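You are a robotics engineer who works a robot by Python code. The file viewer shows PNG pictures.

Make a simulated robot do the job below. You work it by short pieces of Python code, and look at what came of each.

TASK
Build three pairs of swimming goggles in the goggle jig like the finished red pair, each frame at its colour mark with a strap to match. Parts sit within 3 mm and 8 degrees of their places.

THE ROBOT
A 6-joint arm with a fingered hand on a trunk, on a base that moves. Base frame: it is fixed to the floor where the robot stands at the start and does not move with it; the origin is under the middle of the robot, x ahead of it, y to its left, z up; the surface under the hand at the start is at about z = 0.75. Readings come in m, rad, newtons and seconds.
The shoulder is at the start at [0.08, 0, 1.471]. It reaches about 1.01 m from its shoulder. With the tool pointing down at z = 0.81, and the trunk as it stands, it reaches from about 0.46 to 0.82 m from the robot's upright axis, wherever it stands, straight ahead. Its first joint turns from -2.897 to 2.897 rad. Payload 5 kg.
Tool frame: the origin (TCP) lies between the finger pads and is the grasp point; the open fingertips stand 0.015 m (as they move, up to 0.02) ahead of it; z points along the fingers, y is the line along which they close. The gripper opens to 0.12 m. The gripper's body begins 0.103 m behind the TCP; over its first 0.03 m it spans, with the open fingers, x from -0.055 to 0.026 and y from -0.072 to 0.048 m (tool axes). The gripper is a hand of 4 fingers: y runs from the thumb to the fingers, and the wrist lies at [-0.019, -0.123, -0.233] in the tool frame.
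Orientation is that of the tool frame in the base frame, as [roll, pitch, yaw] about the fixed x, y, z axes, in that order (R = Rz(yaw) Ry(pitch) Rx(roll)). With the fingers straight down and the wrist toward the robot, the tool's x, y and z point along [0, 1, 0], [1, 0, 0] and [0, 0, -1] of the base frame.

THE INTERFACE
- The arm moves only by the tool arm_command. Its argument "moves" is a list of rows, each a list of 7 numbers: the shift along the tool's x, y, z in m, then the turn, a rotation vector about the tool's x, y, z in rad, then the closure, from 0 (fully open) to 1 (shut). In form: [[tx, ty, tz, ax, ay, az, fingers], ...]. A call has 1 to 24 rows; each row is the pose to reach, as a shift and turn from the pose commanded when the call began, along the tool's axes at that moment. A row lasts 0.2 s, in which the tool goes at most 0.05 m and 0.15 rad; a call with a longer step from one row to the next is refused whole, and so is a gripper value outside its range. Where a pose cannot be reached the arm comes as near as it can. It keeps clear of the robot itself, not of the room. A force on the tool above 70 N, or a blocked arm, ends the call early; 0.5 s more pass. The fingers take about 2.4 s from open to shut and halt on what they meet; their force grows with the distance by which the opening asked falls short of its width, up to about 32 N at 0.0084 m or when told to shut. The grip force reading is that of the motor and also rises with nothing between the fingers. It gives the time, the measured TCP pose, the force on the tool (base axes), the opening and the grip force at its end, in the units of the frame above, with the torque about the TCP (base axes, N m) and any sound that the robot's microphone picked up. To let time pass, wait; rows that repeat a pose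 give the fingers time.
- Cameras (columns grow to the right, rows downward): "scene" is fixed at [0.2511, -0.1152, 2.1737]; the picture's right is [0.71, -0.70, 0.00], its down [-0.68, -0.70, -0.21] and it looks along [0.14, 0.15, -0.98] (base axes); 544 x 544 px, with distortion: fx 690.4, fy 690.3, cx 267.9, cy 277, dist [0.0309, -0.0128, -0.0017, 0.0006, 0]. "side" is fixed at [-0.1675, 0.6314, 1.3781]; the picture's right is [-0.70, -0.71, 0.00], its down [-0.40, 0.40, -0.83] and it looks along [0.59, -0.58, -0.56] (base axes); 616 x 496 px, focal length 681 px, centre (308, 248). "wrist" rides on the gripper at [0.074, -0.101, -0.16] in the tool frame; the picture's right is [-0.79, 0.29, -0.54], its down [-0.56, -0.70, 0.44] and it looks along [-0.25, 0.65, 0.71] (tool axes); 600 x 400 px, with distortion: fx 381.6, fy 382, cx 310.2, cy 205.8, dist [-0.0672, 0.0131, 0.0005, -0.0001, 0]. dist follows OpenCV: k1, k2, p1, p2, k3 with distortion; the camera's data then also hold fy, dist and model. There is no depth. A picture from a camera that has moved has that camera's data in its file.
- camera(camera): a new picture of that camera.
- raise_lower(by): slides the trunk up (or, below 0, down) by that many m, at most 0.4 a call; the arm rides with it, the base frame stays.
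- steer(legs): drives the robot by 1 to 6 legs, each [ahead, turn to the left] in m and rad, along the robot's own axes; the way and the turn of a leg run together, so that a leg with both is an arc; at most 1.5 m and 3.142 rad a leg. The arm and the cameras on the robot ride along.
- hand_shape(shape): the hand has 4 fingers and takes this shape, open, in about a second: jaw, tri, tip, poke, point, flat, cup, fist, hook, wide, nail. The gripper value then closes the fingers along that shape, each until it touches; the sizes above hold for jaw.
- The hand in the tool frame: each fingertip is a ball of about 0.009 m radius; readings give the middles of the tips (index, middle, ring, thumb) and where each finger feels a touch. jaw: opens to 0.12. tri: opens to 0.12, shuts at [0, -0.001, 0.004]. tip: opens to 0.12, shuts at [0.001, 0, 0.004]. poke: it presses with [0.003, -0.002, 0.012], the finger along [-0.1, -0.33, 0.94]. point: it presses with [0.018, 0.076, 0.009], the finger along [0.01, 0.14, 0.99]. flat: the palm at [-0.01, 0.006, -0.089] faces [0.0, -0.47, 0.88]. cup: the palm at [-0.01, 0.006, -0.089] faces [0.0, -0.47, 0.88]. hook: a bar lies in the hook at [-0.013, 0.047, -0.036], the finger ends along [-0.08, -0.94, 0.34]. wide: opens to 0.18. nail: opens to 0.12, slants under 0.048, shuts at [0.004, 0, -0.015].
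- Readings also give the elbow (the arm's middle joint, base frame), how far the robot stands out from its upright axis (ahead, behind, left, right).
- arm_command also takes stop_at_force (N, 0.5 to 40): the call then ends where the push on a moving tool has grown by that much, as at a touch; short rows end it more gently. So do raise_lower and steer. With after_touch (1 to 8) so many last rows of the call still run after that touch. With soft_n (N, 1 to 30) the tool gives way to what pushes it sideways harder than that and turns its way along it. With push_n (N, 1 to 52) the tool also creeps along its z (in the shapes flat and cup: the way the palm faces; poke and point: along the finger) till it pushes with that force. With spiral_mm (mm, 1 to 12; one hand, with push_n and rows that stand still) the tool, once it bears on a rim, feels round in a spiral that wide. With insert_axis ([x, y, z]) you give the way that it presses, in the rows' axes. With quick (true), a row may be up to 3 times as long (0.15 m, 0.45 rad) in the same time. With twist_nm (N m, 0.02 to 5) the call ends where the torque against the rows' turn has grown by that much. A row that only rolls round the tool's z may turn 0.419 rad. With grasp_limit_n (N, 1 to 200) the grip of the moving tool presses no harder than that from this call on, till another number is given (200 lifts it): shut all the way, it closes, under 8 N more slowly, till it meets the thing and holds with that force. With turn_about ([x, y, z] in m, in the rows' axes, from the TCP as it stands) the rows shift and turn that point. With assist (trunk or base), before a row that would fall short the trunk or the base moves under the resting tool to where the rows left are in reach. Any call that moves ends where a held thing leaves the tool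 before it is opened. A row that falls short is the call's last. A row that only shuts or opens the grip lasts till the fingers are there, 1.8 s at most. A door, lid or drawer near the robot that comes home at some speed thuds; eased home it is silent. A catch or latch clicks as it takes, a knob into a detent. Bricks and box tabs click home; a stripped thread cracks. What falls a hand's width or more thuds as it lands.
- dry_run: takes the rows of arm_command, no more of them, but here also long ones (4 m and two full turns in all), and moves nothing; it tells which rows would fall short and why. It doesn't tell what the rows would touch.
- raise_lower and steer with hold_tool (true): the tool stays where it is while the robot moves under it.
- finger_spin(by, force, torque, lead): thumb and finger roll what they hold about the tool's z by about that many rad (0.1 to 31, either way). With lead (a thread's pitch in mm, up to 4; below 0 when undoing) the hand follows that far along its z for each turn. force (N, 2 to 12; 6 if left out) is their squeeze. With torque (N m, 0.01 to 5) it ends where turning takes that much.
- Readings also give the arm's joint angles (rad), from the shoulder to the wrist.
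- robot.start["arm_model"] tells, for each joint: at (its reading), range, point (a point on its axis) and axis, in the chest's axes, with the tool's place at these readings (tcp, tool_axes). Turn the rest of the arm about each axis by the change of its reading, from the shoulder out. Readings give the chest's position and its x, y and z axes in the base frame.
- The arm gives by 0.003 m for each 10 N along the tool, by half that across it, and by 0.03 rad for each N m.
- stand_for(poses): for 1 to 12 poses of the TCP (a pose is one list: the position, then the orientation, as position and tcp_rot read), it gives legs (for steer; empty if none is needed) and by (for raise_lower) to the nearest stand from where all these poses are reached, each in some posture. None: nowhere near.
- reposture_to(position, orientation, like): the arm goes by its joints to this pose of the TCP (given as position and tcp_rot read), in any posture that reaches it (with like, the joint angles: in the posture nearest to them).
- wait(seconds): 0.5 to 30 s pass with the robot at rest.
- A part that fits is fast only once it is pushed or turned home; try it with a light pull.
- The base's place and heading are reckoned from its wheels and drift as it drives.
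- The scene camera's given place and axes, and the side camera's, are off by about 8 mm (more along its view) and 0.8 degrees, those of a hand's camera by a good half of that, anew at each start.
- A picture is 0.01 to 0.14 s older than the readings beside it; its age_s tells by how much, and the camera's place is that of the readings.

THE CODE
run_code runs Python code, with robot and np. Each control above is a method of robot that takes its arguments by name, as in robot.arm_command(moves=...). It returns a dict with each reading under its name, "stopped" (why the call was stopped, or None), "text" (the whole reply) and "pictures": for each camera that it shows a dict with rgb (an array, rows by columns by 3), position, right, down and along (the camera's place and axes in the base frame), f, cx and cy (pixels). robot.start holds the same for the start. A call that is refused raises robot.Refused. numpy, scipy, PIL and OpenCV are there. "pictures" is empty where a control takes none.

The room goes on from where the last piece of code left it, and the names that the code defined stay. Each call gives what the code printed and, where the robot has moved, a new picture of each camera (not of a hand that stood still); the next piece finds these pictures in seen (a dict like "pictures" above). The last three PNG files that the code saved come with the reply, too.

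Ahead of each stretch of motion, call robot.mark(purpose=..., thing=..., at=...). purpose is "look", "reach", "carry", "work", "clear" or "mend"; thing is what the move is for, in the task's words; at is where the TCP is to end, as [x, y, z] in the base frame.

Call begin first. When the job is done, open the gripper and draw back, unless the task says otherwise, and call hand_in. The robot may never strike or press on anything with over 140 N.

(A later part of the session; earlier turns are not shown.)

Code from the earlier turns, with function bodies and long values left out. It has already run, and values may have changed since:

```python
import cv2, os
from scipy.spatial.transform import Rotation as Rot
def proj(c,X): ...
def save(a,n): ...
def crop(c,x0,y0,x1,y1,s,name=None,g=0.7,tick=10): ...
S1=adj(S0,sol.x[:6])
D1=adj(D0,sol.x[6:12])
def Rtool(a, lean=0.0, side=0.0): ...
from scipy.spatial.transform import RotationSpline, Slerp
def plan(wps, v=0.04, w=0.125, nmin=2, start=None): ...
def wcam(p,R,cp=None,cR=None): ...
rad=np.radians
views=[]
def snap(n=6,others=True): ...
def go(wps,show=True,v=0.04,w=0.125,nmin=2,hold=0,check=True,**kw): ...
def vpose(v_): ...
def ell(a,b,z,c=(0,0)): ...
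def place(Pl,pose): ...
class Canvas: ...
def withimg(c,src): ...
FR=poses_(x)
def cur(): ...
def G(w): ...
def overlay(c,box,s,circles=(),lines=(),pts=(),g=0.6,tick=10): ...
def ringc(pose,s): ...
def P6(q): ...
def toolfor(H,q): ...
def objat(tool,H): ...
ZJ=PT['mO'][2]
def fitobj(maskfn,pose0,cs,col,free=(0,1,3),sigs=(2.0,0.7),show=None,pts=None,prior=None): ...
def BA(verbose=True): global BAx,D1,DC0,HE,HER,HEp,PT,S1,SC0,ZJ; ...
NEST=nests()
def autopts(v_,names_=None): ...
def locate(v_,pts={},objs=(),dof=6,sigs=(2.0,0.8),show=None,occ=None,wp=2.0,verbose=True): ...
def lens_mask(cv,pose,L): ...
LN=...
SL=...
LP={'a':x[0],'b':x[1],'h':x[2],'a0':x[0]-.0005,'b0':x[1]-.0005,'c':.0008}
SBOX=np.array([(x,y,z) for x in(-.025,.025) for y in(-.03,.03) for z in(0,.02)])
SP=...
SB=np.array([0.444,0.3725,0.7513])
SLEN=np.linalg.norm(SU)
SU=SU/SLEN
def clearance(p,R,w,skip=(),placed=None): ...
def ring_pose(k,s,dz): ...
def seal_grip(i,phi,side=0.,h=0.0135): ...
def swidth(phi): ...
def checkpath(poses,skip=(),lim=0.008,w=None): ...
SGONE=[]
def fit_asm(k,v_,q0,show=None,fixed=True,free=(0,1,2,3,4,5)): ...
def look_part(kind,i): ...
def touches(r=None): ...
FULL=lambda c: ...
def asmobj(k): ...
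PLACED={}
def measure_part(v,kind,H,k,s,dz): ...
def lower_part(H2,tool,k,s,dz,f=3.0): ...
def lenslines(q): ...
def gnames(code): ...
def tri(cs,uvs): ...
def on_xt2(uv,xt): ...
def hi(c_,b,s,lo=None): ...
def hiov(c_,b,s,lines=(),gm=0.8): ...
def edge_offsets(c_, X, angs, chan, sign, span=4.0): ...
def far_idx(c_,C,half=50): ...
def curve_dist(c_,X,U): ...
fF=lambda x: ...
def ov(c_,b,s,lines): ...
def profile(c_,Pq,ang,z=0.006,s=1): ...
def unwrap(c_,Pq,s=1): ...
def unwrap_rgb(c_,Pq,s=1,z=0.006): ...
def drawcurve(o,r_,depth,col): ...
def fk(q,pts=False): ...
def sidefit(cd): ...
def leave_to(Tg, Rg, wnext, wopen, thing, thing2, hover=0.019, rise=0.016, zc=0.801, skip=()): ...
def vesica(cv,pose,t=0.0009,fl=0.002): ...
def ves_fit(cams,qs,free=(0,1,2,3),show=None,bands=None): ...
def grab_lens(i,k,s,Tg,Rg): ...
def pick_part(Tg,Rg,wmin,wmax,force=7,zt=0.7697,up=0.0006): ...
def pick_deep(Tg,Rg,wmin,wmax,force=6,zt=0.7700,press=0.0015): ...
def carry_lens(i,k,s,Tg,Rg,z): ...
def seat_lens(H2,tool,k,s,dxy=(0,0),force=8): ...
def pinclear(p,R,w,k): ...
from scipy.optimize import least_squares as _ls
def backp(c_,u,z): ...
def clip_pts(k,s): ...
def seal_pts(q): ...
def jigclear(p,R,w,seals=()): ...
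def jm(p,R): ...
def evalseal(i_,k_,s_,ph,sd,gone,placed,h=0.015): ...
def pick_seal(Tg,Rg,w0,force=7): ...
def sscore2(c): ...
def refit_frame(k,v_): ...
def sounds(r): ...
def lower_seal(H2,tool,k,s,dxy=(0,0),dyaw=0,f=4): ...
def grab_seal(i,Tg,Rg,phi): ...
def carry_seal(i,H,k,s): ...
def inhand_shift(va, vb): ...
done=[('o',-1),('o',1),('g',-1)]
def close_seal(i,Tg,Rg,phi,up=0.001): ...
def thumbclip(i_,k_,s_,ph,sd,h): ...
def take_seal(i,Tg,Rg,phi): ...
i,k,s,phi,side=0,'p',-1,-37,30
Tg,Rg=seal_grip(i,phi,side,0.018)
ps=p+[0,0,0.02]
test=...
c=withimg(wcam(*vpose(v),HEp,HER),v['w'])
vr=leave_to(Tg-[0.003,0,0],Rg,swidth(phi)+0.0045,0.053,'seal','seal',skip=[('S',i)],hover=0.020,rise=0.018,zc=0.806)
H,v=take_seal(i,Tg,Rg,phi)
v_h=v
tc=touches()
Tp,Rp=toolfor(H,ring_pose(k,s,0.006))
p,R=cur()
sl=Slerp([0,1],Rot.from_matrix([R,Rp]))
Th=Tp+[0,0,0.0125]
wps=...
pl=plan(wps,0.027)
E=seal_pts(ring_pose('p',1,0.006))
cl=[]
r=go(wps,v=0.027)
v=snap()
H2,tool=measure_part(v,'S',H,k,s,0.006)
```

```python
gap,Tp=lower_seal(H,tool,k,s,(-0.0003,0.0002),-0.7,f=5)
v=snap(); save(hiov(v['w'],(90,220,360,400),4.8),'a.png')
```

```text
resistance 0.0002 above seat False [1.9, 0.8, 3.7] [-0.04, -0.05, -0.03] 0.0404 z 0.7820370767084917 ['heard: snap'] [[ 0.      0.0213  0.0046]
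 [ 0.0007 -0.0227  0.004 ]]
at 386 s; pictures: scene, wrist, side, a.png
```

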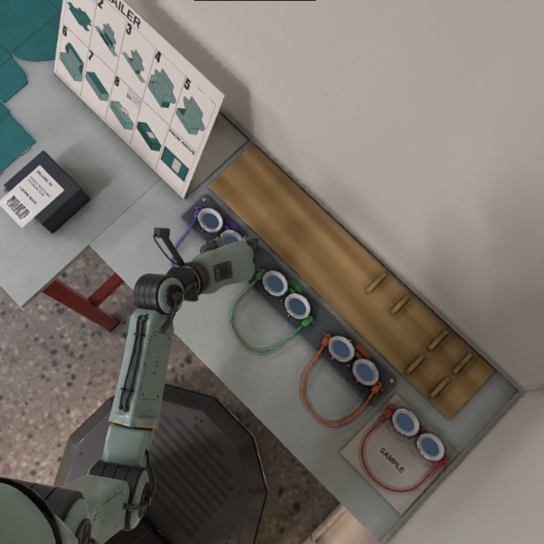

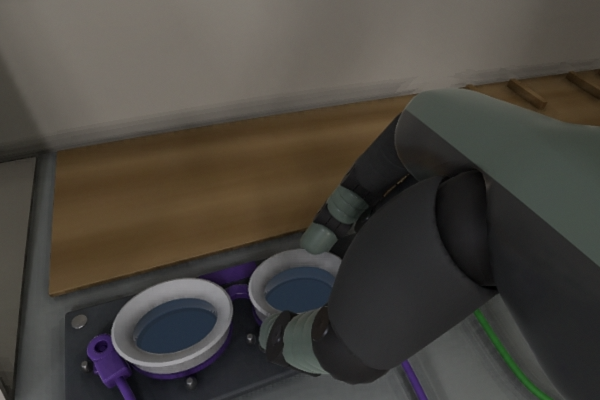

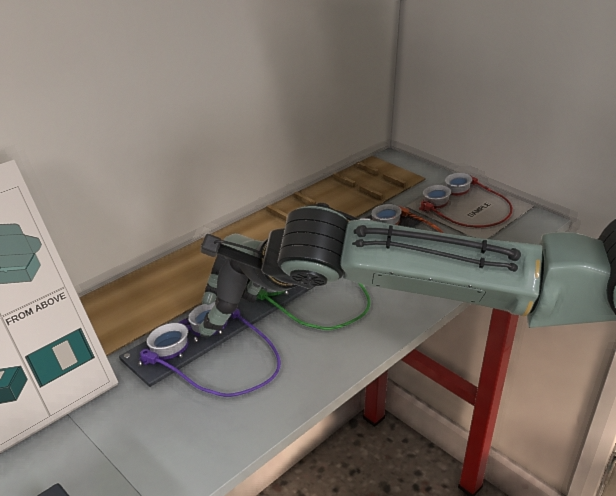

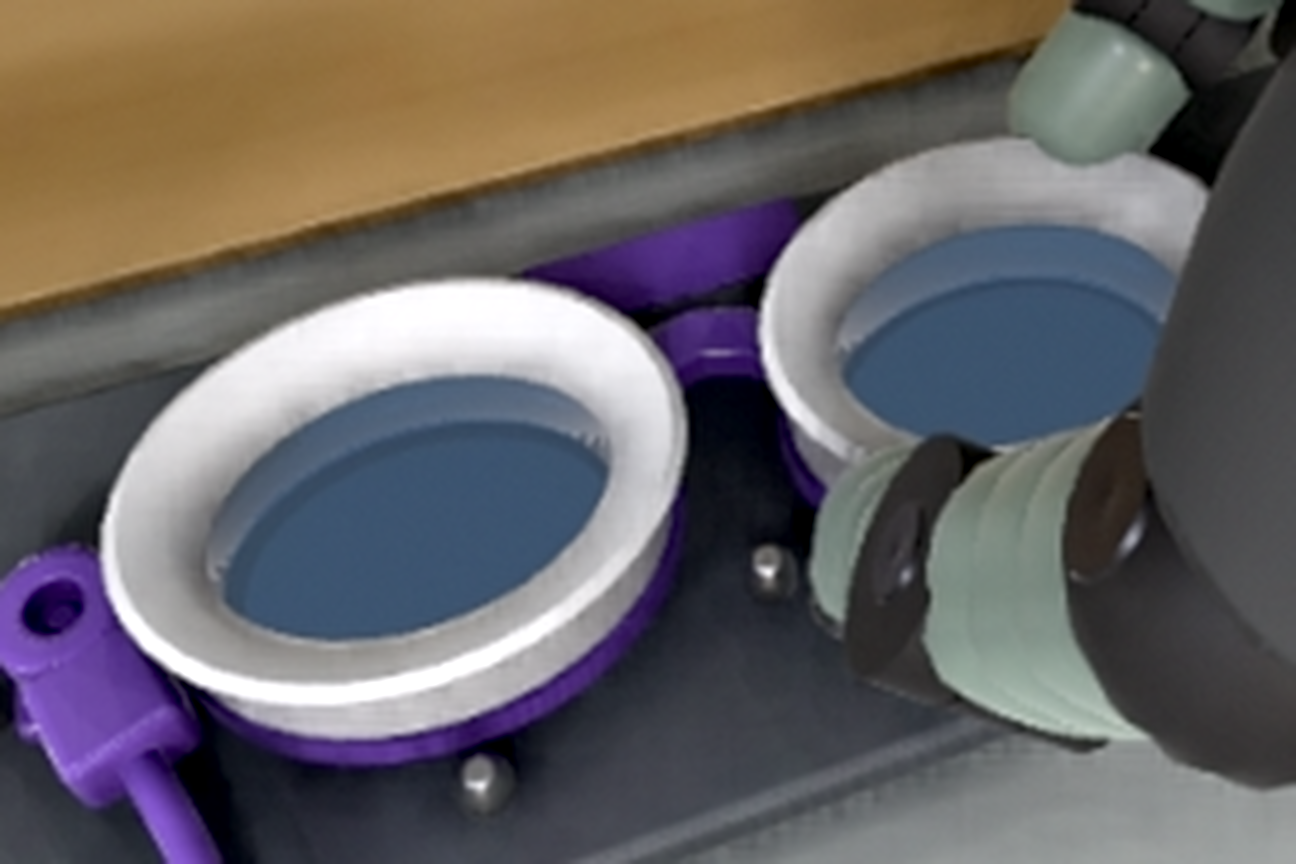

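```python
PLACED[(k,s)]=('S',np.r_[ring_pose(k,s,0.006),0,0]); done.append(('p',-1))
print([(j,x['r']['t']) for j,x in enumerate(views)][-45:])
def vat(t): return [x for x in views if abs(x['r']['t']-t)<0.06][-1]
print(len(views))
```

```text
[(92, 274.5), (93, 278.9), (94, 278.9), (95, 280.8), (96, 286.3), (97, 288.5), (98, 290.6), (99, 291.9), (100, 297.7), (101, 299.7), (102, 301.9), (103, 303.4), (104, 309.0), (105, 311.3), (106, 313.3), (107, 314.8), (108, 318.1), (109, 319.8), (110, 322.6), (111, 323.3), (112, 326.0), (113, 328.4), (114, 331.8), (115, 334.5), (116, 336.6), (117, 339.3), (118, 341.6), (119, 345.3), (120, 347.6), (121, 350.0), (122, 351.2), (123, 353.4), (124, 357.5), (125, 359.8), (126, 362.2), (127, 364.2), (128, 366.5), (129, 369.7), (130, 372.0), (131, 374.4), (132, 375.6), (133, 377.4), (134, 380.8), (135, 383.0), (136, 385.5)]
137
at 386 s; pictures: none, as the robot has not moved
```

```python
def frame_in(k,v_,held=None):
    pts=autopts(v_); p_,R_=vpose(v_); c_=withimg(wcam(p_,R_,HEp,HER),v_['w'])
    cv=FULL(c_); occ=np.zeros((400,600),np.uint8)
    for kind,q_ in held:
        m=lens_mask(cv,P6(q_),LP) if kind=='L' else cv.poly(place(np.r_[ell(SP['a0'],SP['b0'],0),ell(SP['a'],SP['b'],SP['h'])],P6(q_)))
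        occ=np.maximum(occ,cv2.dilate((cv.down(m)>0.2).astype(np.uint8),np.ones((7,7),np.uint8)))
    pts={n_:u for n_,u in pts.items() if n_ in (k+'L',k+'BL',k+'N','scrL') or (n_==k+'TL' and held[0][0]=='L')}
    v2=dict(v_); tool_,cw,hm_=locate(v2,pts,verbose=False)
    qf_=fit_asm(k,{**v2,'hm':np.maximum(v2['hm'],occ)},np.r_[FR[k][:2],ZJ,FR[k][3],0,0],fixed=False,free=(0,1,3))
    return qf_,tool_,list(pts)
for k_,js,left in (('o',(106,109,110,111,112),'L'),('g',(98,120,121,122),'L'),('p',(135,136),'S')):
    for j in js:
        v_=views[j]; p_,R_=vpose(v_); hz=0.006+(0.0125 if j in (109,120,135) else 0)
        held=[(left,np.r_[ring_pose(k_,1,0.0025 if left=='L' else 0.006),0,0]),('L' if j in (106,98) else 'S',np.r_[ring_pose(k_,-1,hz),0,0]),('L',np.r_[ring_pose(k_,-1,0.0025),0,0])]
        qf_,tool_,names=frame_in(k_,v_,held); rc=ringc(list(qf_[:4]),-1)
        print(k_,j,'frame',((qf_[:2]-np.array(NEST[k_][:2]))*1000).round(2),np.degrees(qf_[3]).round(2),'right ring',((rc[:2]-np.array(NEST[k_][:2])+[0,0.033])*1000).round(2),'tool',(tool_[0]*1000).round(1),len(names))
```

```text
o 106 frame [ 1.37 -1.04] -0.11 right ring [ 1.3  -1.04] tool [ 446.3 -154.5  791.7] 4
o 109 frame [ 1.18 -0.94] -0.19 right ring [ 1.07 -0.94] tool [ 447.1 -156.9  793.6] 4
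o 110 frame [ 1.15 -0.78] -0.0 right ring [ 1.15 -0.78] tool [ 446.9 -155.9  780.4] 4
o 111 frame [ 0.58 -0.44] 0.23 right ring [ 0.71 -0.44] tool [ 445.9 -155.2  782.1] 4
o 112 frame [ 0.54 -0.48] -0.06 right ring [ 0.5  -0.48] tool [ 446.3 -155.6  797.9] 4
g 98 frame [ 0.28 -1.4 ] -0.1 right ring [ 0.22 -1.4 ] tool [444.6  31.4 790.9] 4
g 120 frame [-0.09 -1.22] -0.41 right ring [-0.32 -1.22] tool [445.6  32.5 793.6] 3
g 121 frame [-0.03 -1.19] -0.32 right ring [-0.22 -1.19] tool [445.   32.8 780.7] 4
g 122 frame [ 0.74 -1.12] -1.45 right ring [-0.09 -1.11] tool [444.   32.7 799.6] 3
p 135 frame [-0.16  0.81] -1.69 right ring [-1.13  0.83] tool [448.  224.3 794.2] 3
p 136 frame [0.18 0.38] -1.93 right ring [-0.93  0.4 ] tool [445.6 224.  781.4] 4
at 386 s; pictures: none, as the robot has not moved
```

```python
vr=leave_to(None,None,0,0.054,'seal',None,rise=0.02)
p,R=cur(); Te=np.array([0.385,0.215,0.93]); Re=Rtool(rad(-25),0,rad(15)); sl=Slerp([0,1],Rot.from_matrix([R,Re]))
wps=[(p+[-0.006,0,0.035],sl(0.15).as_matrix(),G(0.07)),(Te,Re,0.0)]
pl=plan(wps,0.035); print(checkpath(pl,[('L',j) for j in LN]+[('S',j) for j in SL]),min(min(jigclear(a,b,(1-g)*0.12,done).values()) for a,b,g in pl))
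robot.mark(purpose='clear',thing='goggles',at=list(Te))
r=go(wps,v=0.035)
v=snap(12)
save(crop(withimg(S1,v['s']),160,190,470,510,4),'a.png'); save(crop(withimg(D1,v['d']),110,160,530,410,3.2),'b.png'); save(cv2.resize(v['w']['rgb'],None,fx=2.2,fy=2.2,interpolation=cv2.INTER_CUBIC),'c.png')
```

```text
released 0.053 [0.8, 0.5, 0.7] None []
{'sign': 0.1224, 'wall': 0.1593, 'part': 1} 0.023656119235525096
t 388.9 pos [0.3839 0.2156 0.9305] rot [-179.91  -14.95   65.09] F [0.7, -0.8, 0.2] T [-0.01, 0.01, 0.02] w 0.1048 ff 0.1 stopped None
    fingertips: [[-0.0001, 0.0606, 0.0053], [-0.0116, -0.0057, -0.0559], [-0.0332, -0.0083, -0.0656], [0.0002, -0.0611, 0.0036]]
    joints allow a turn about the tool's z of: [0.524, -2.443]
   target [0.385 0.215 0.93 ] meas [0.3836 0.2141 0.9307] rot err deg [ 0.02 -0.02  0.12]
at 389 s; pictures: scene, wrist, side, a.png, b.png, c.png
```

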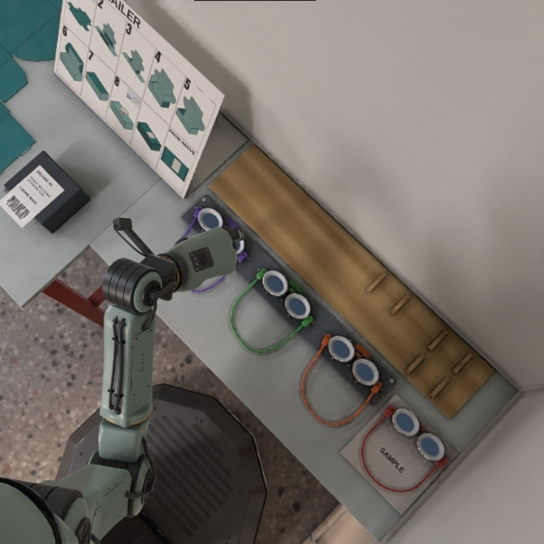

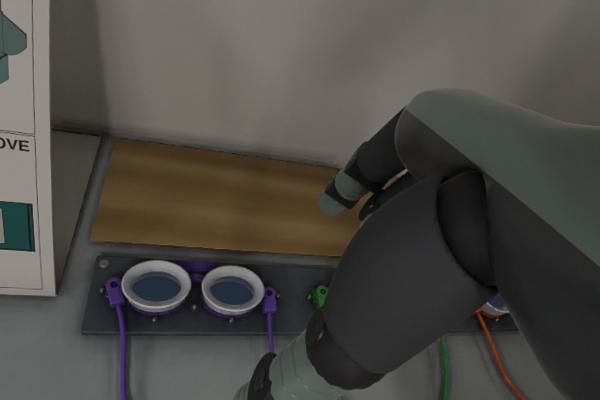

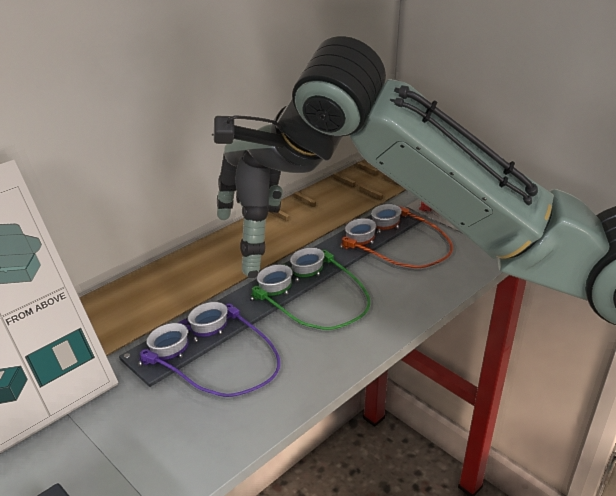

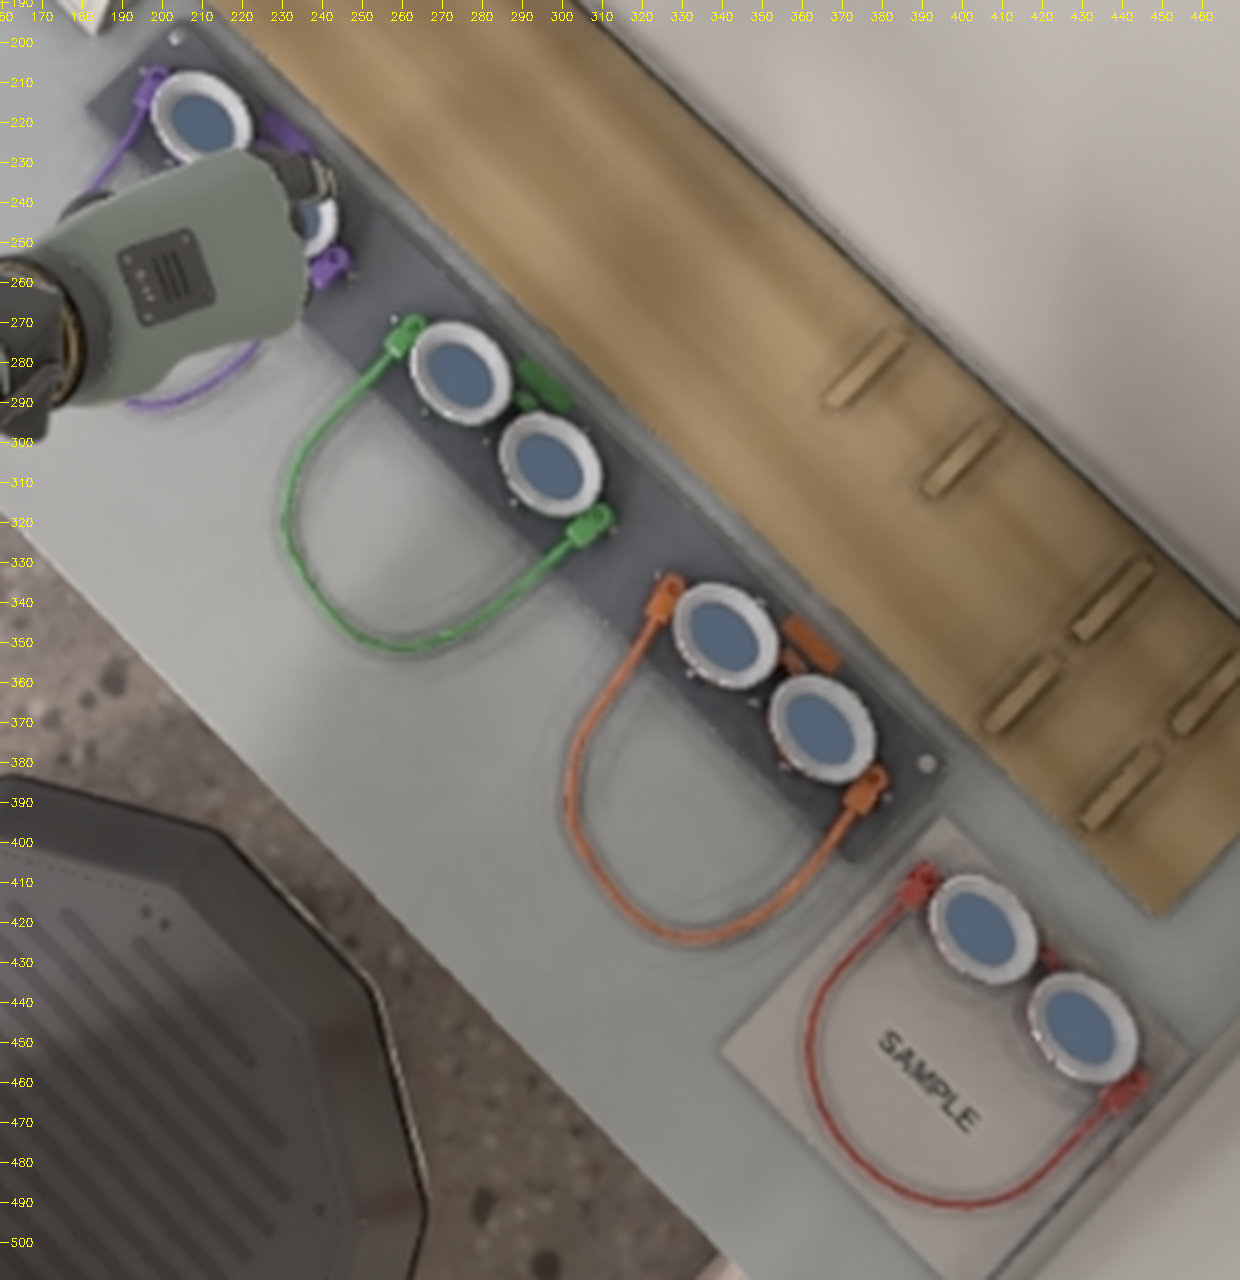

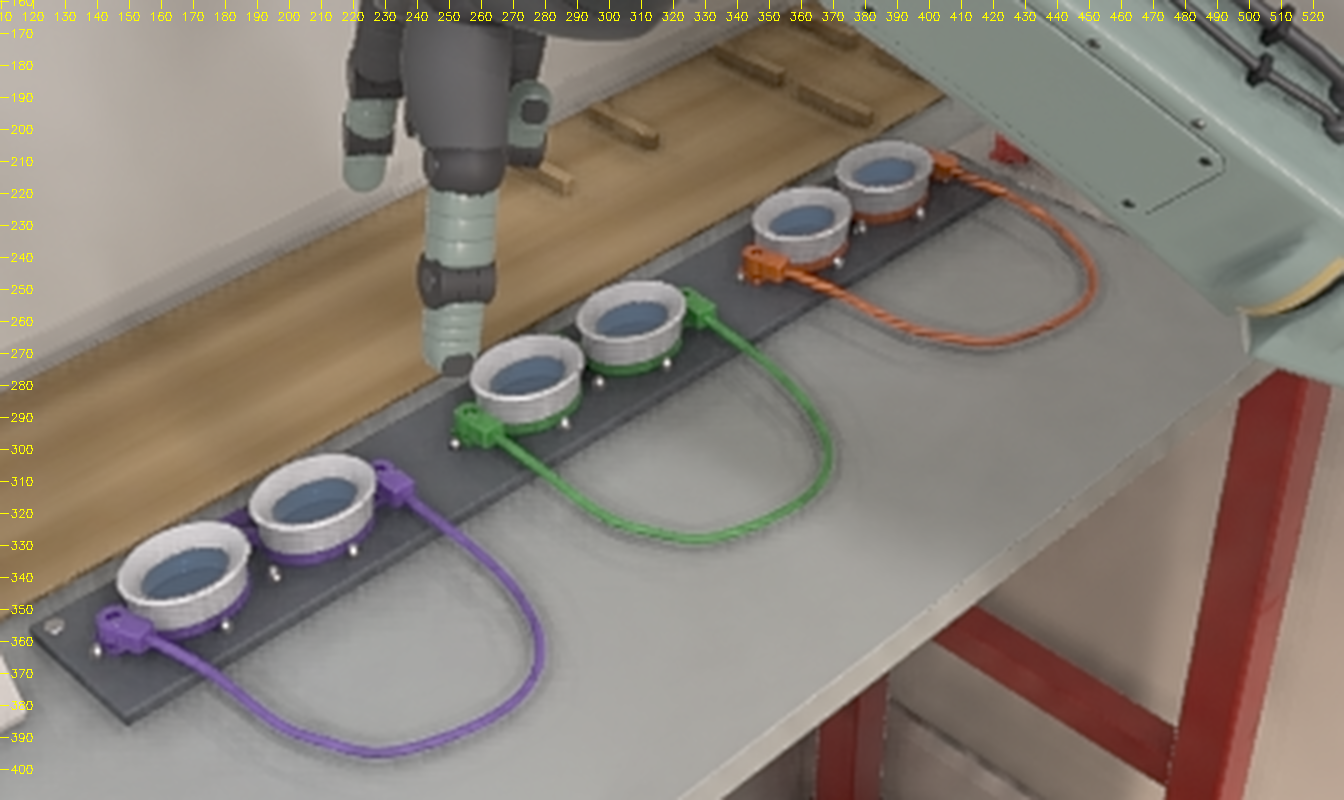

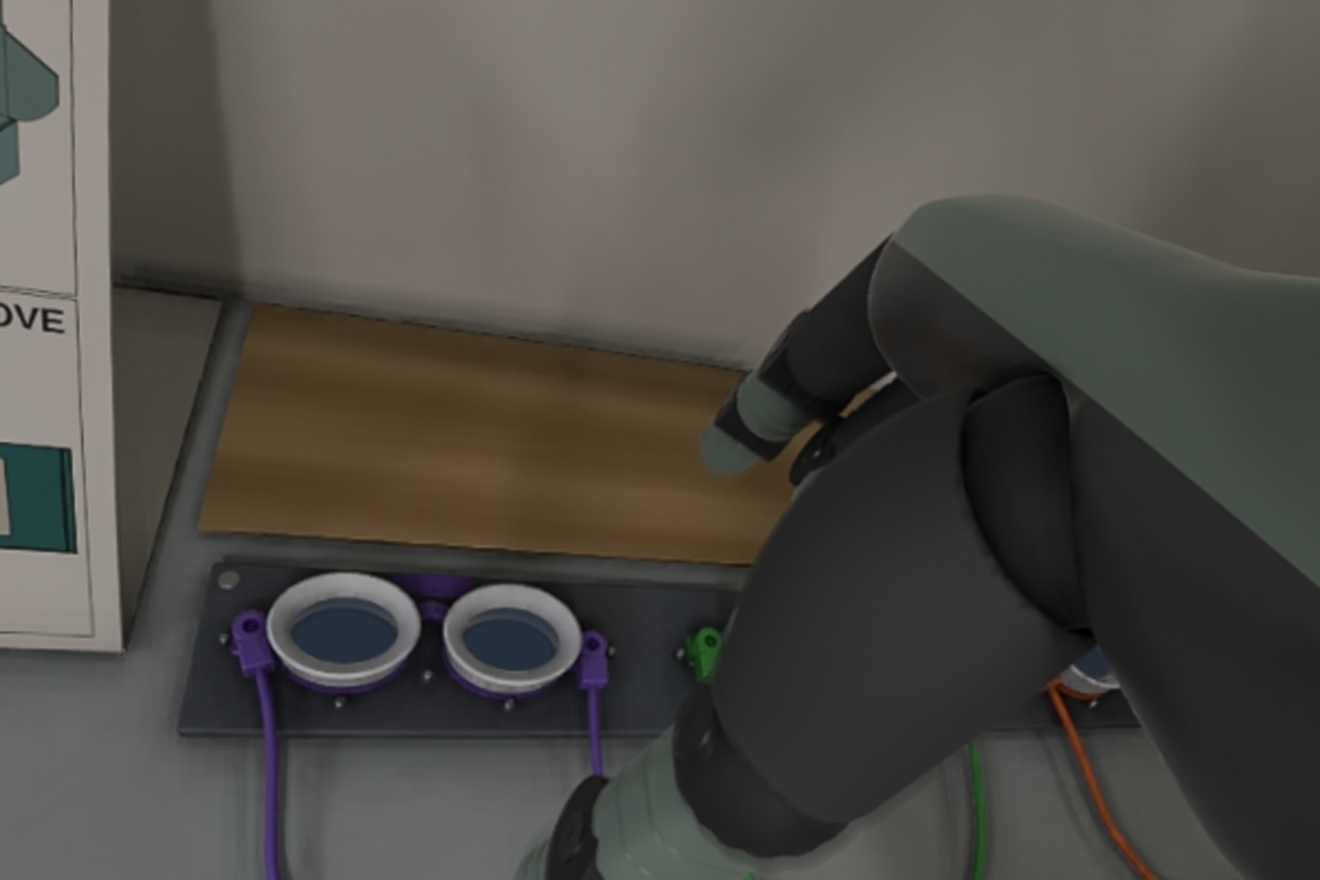

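```python
cs_=withimg(S1,v['s']); cd_=withimg(D1,v['d']); pts=autopts(v); tool,cw,hm=locate(v,pts)
def bright(c):
    f=c['rgbf']; mn=f.min(-1); s_=f.sum(-1)+18; q_=np.array([proj(c,np.r_[0.4467,y_,ZJ]) for y_ in (0.163,)])[0]
    bg=np.median(mn[int(q_[1])-2:int(q_[1])+3,int(q_[0])-2:int(q_[0])+3])
    return (np.clip((mn-bg*1.25)/(bg*0.5),0,1)*np.clip(1-((f[...,2]-f[...,0])/s_-0.04)/0.04,0,1)).astype(np.float32)
def seal_top(cv,pose):
    T=lambda X:place(X,pose)
    m=cv.poly(T(np.r_[ell(SP['a0'],SP['b0'],0),ell(SP['a0'],SP['b0'],SP['h']-0.005)])); m=np.maximum(m,cv.poly(T(np.r_[ell(SP['a0'],SP['b0'],SP['h']-0.005),ell(SP['a'],SP['b'],SP['h']-0.0012),ell(SP['a']-.0005,SP['b']-.0005,SP['h'])])))
    hole=np.minimum(cv.poly(T(ell(SP['al'],SP['bl'],0.009))),cv.poly(T(ell(SP['a']-.0015,SP['b']-.0015,SP['h']))))
    return np.minimum(m,255-hole)
lines=[]
for k_ in 'pgo':
    for s_ in (1,-1):
        nom=np.r_[NEST[k_][0],NEST[k_][1]+s_*0.033,ZJ+0.006,0,0,0]; oth=nom.copy(); oth[1]-=2*s_*0.033; cams=[]
        for c_ in ([cw,cd_] if k_=='p' else [cs_,cd_]):
            sh=c_['rgbf'].shape[:2]; cv=Canvas(c_,(0,0,sh[1],sh[0])); own=cv.down(seal_top(cv,P6(nom)))>0.5
            oc=cv2.dilate((cv.down(cv.poly(place(np.r_[ell(SP['a0'],SP['b0'],0),ell(SP['a'],SP['b'],SP['h'])],P6(oth))))>0.3).astype(np.uint8),np.ones((3,3),np.uint8))
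            plate=cv.down(cv.poly(np.array([[0.402,-0.22,ZJ],[0.402,0.355,ZJ],[0.484,0.355,ZJ],[0.484,-0.22,ZJ]])))>0.9
            oc=np.maximum(oc,(~plate&~(cv2.erode(own.astype(np.uint8),np.ones((3,3),np.uint8))>0)).astype(np.uint8)); cams.append((c_,oc))
        q_=fitobj(seal_top,nom,cams,bright,free=(0,1,2,3),pts=SBOX,prior=[.01,.01,.01,.3,1,1],sigs=(1.5,0.7))
        print(k_,s_,'off (mm)',((q_[:3]-nom[:3])*1000).round(1),'yaw',np.degrees(q_[3]).round(1))
        lines.append((place(ell(SP['a'],SP['b'],SP['h']-0.0006),P6(nom)),(255,255,0)))
save(hiov(cd_,(130,195,420,375),4.6,lines),'a.png'); save(hiov(cw,(85,245,300,335),6,lines[:2]),'b.png'); save(hiov(cs_,(245,258,395,400),8,lines[2:]),'c.png')
```

```text
locate d [ 0.0005  0.0002  0.      0.0005 -0.0005 -0.0005] tool [0.3843 0.2139 0.9305] pt res [[-0.0, -0.0], [0.3, -1.2], [-0.2, 0.4], [-0.0, -0.2], [-0.0, 0.5], [-0.2, -0.1], [-0.0, -0.1]]
p 1 off (mm) [0.5 0.5 1. ] yaw -0.7
p -1 off (mm) [-0.6  0.3  0.6] yaw -4.2
g 1 off (mm) [ 0.4 -0.9  1.7] yaw -1.7
g -1 off (mm) [-1.  -0.9  1.3] yaw -1.0
o 1 off (mm) [-1.3  0.4  1.9] yaw -1.2
o -1 off (mm) [-0.6  1.2  2.8] yaw -3.6
at 389 s; pictures: a.png, b.png, c.png
```

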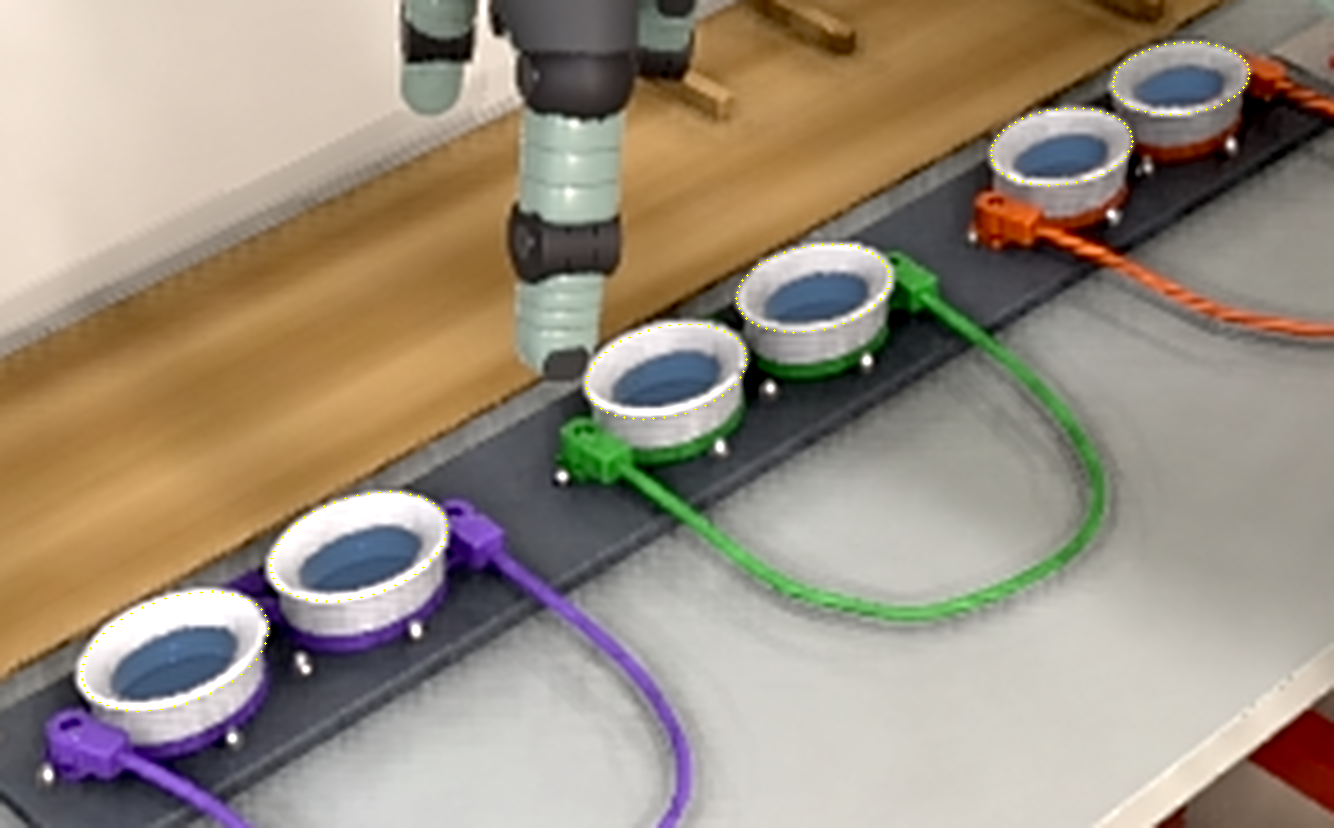

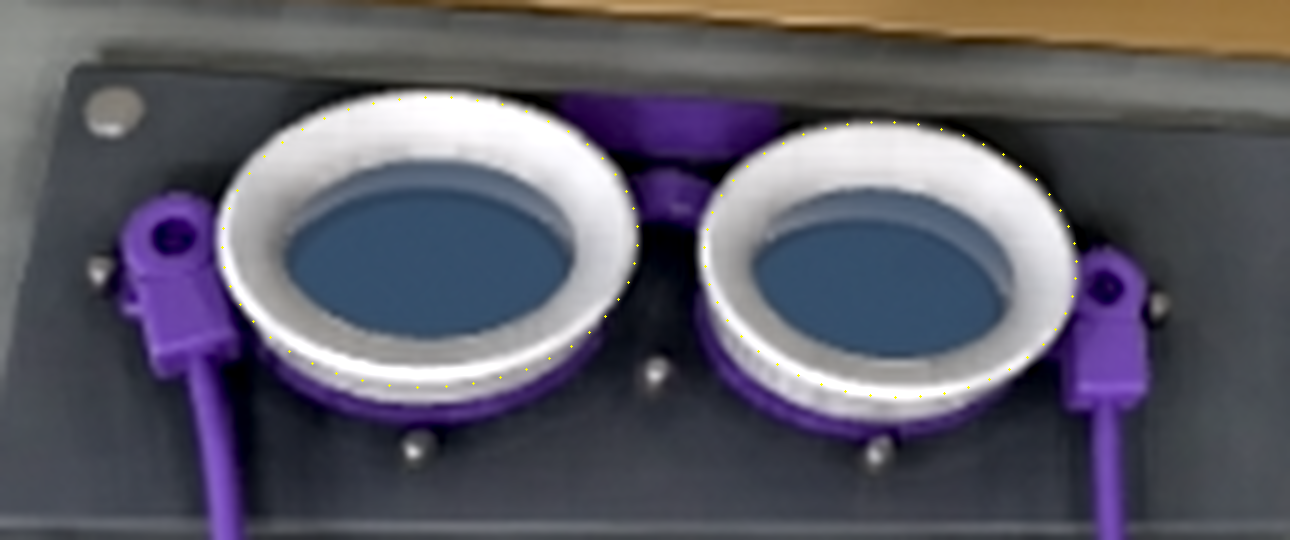

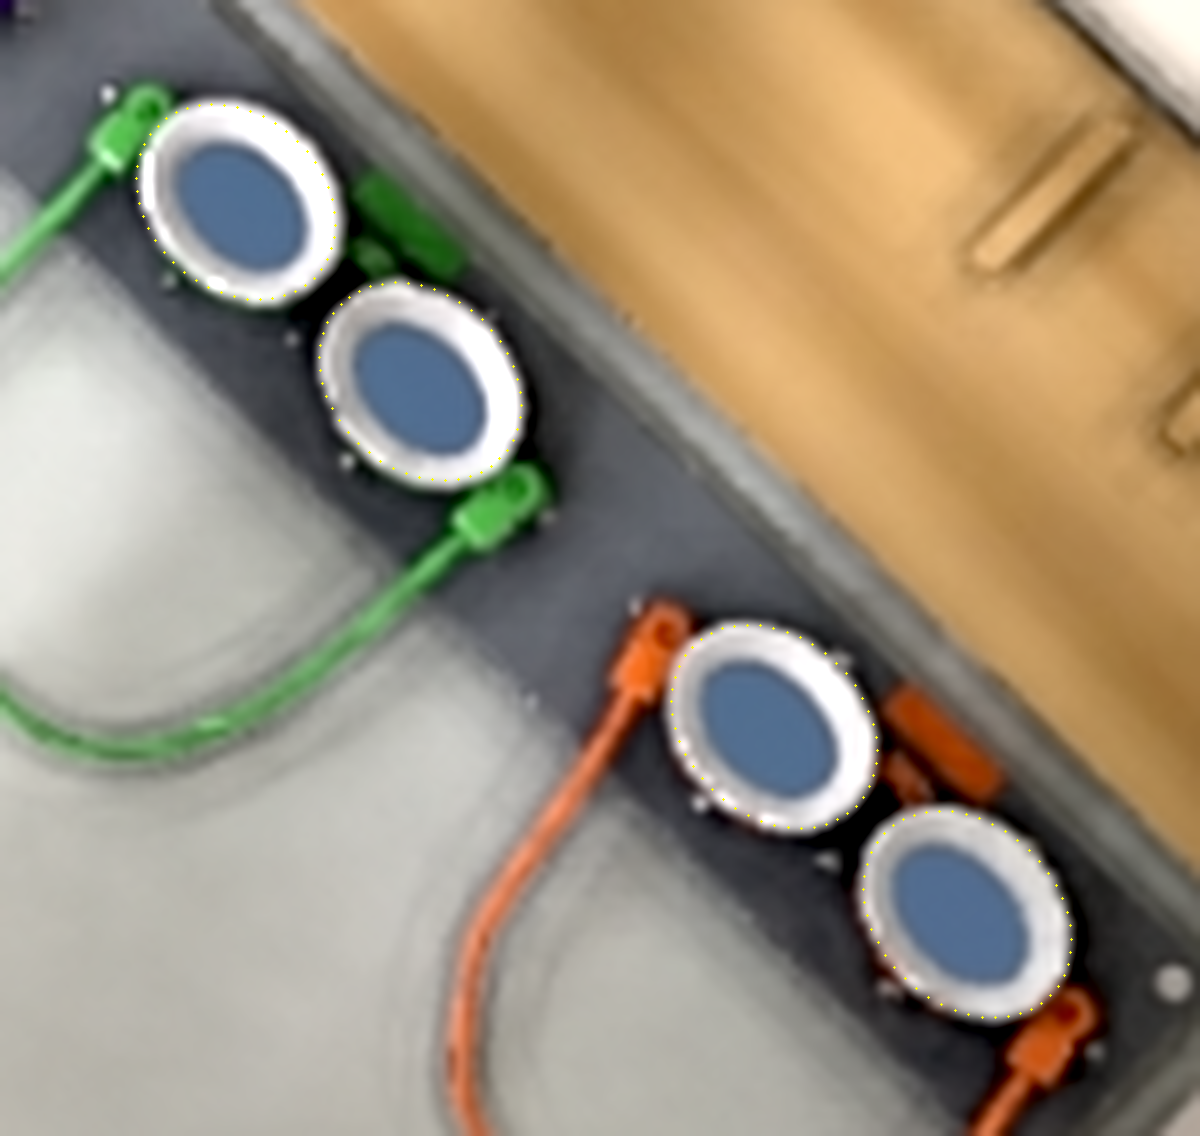

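```python
b_=(338,198,425,255)
A=views[107]['d']; B=v['d']
save(np.concatenate([hiov(A,b_,11),hiov(B,b_,11)],0),'a.png')
def shift(a,b,box):
    from scipy.ndimage import shift as sh_
    fa=(a['rgbf'][...,0]-a['rgbf'][...,2]); fb=(b['rgbf'][...,0]-b['rgbf'][...,2]); x0,y0,x1,y1=box
    f=lambda d:(sh_(fa[y0-6:y1+6,x0-6:x1+6],(d[1],d[0]),order=3)[6:-6,6:-6]*d[2]-fb[y0:y1,x0:x1]).ravel()
    return _ls(f,[0.1,0.1,1.]).x.round(2)
print('right clip',shift(A,B,(402,205,418,219)),'left clip',shift(A,B,(340,236,356,250)))
s0=robot.start['pictures']['scene']['rgb'].astype(np.float32); s1=v['s']['rgbf']
save(np.concatenate([cv2.resize(s0.astype(np.uint8),None,fx=1.3,fy=1.3),cv2.resize(s1.astype(np.uint8),None,fx=1.3,fy=1.3)],1),'b.png')
```

```text
right clip [-0.02  0.11  0.85] left clip [0.52 0.63 0.88]
at 389 s; pictures: a.png, b.png
```

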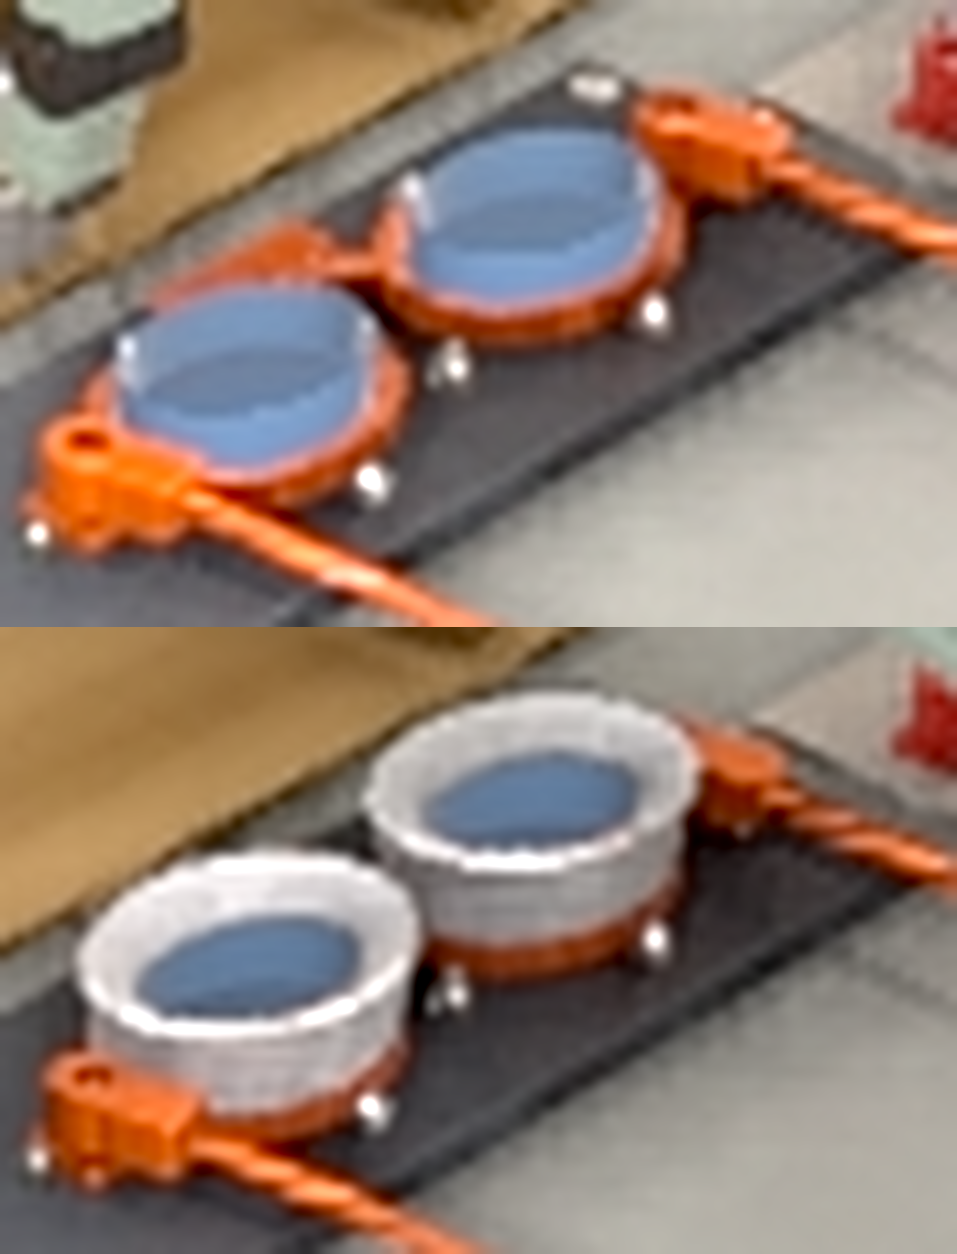

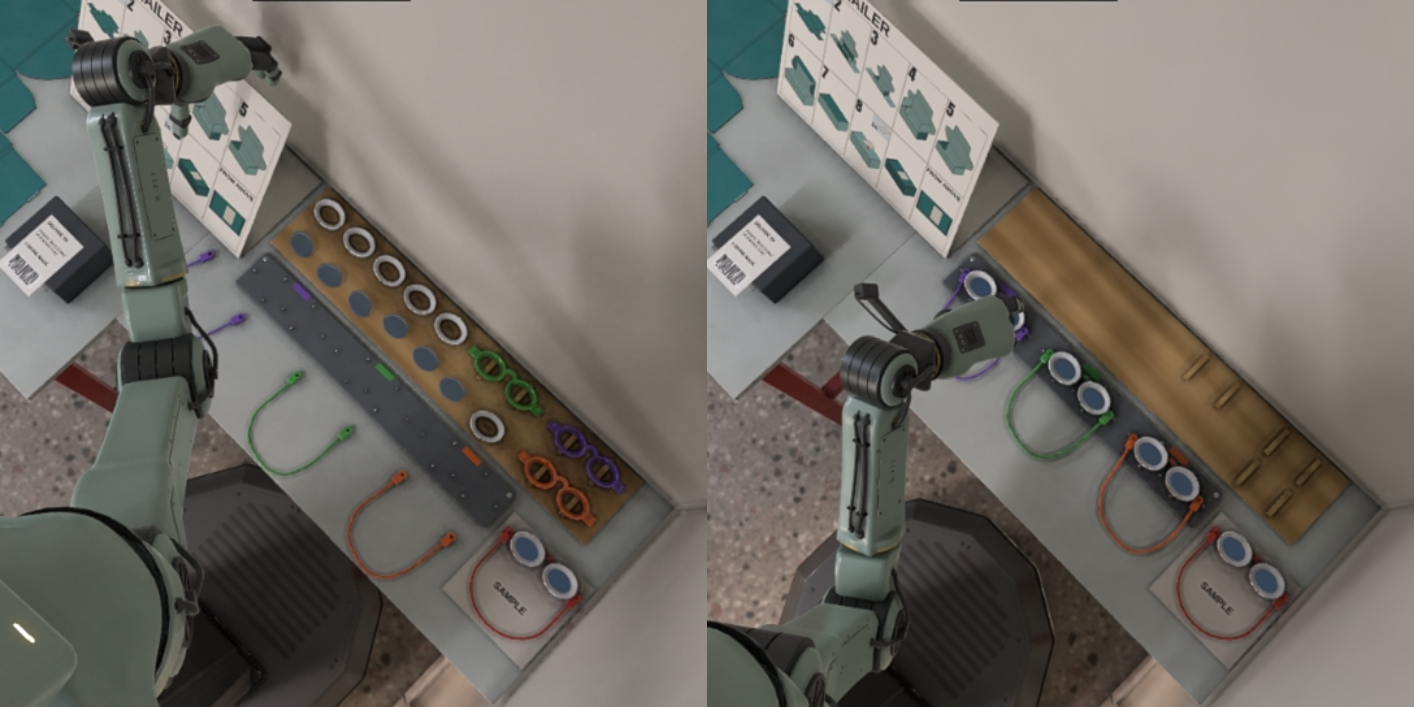

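Request:
hand_in()

```text
Handed in.
```

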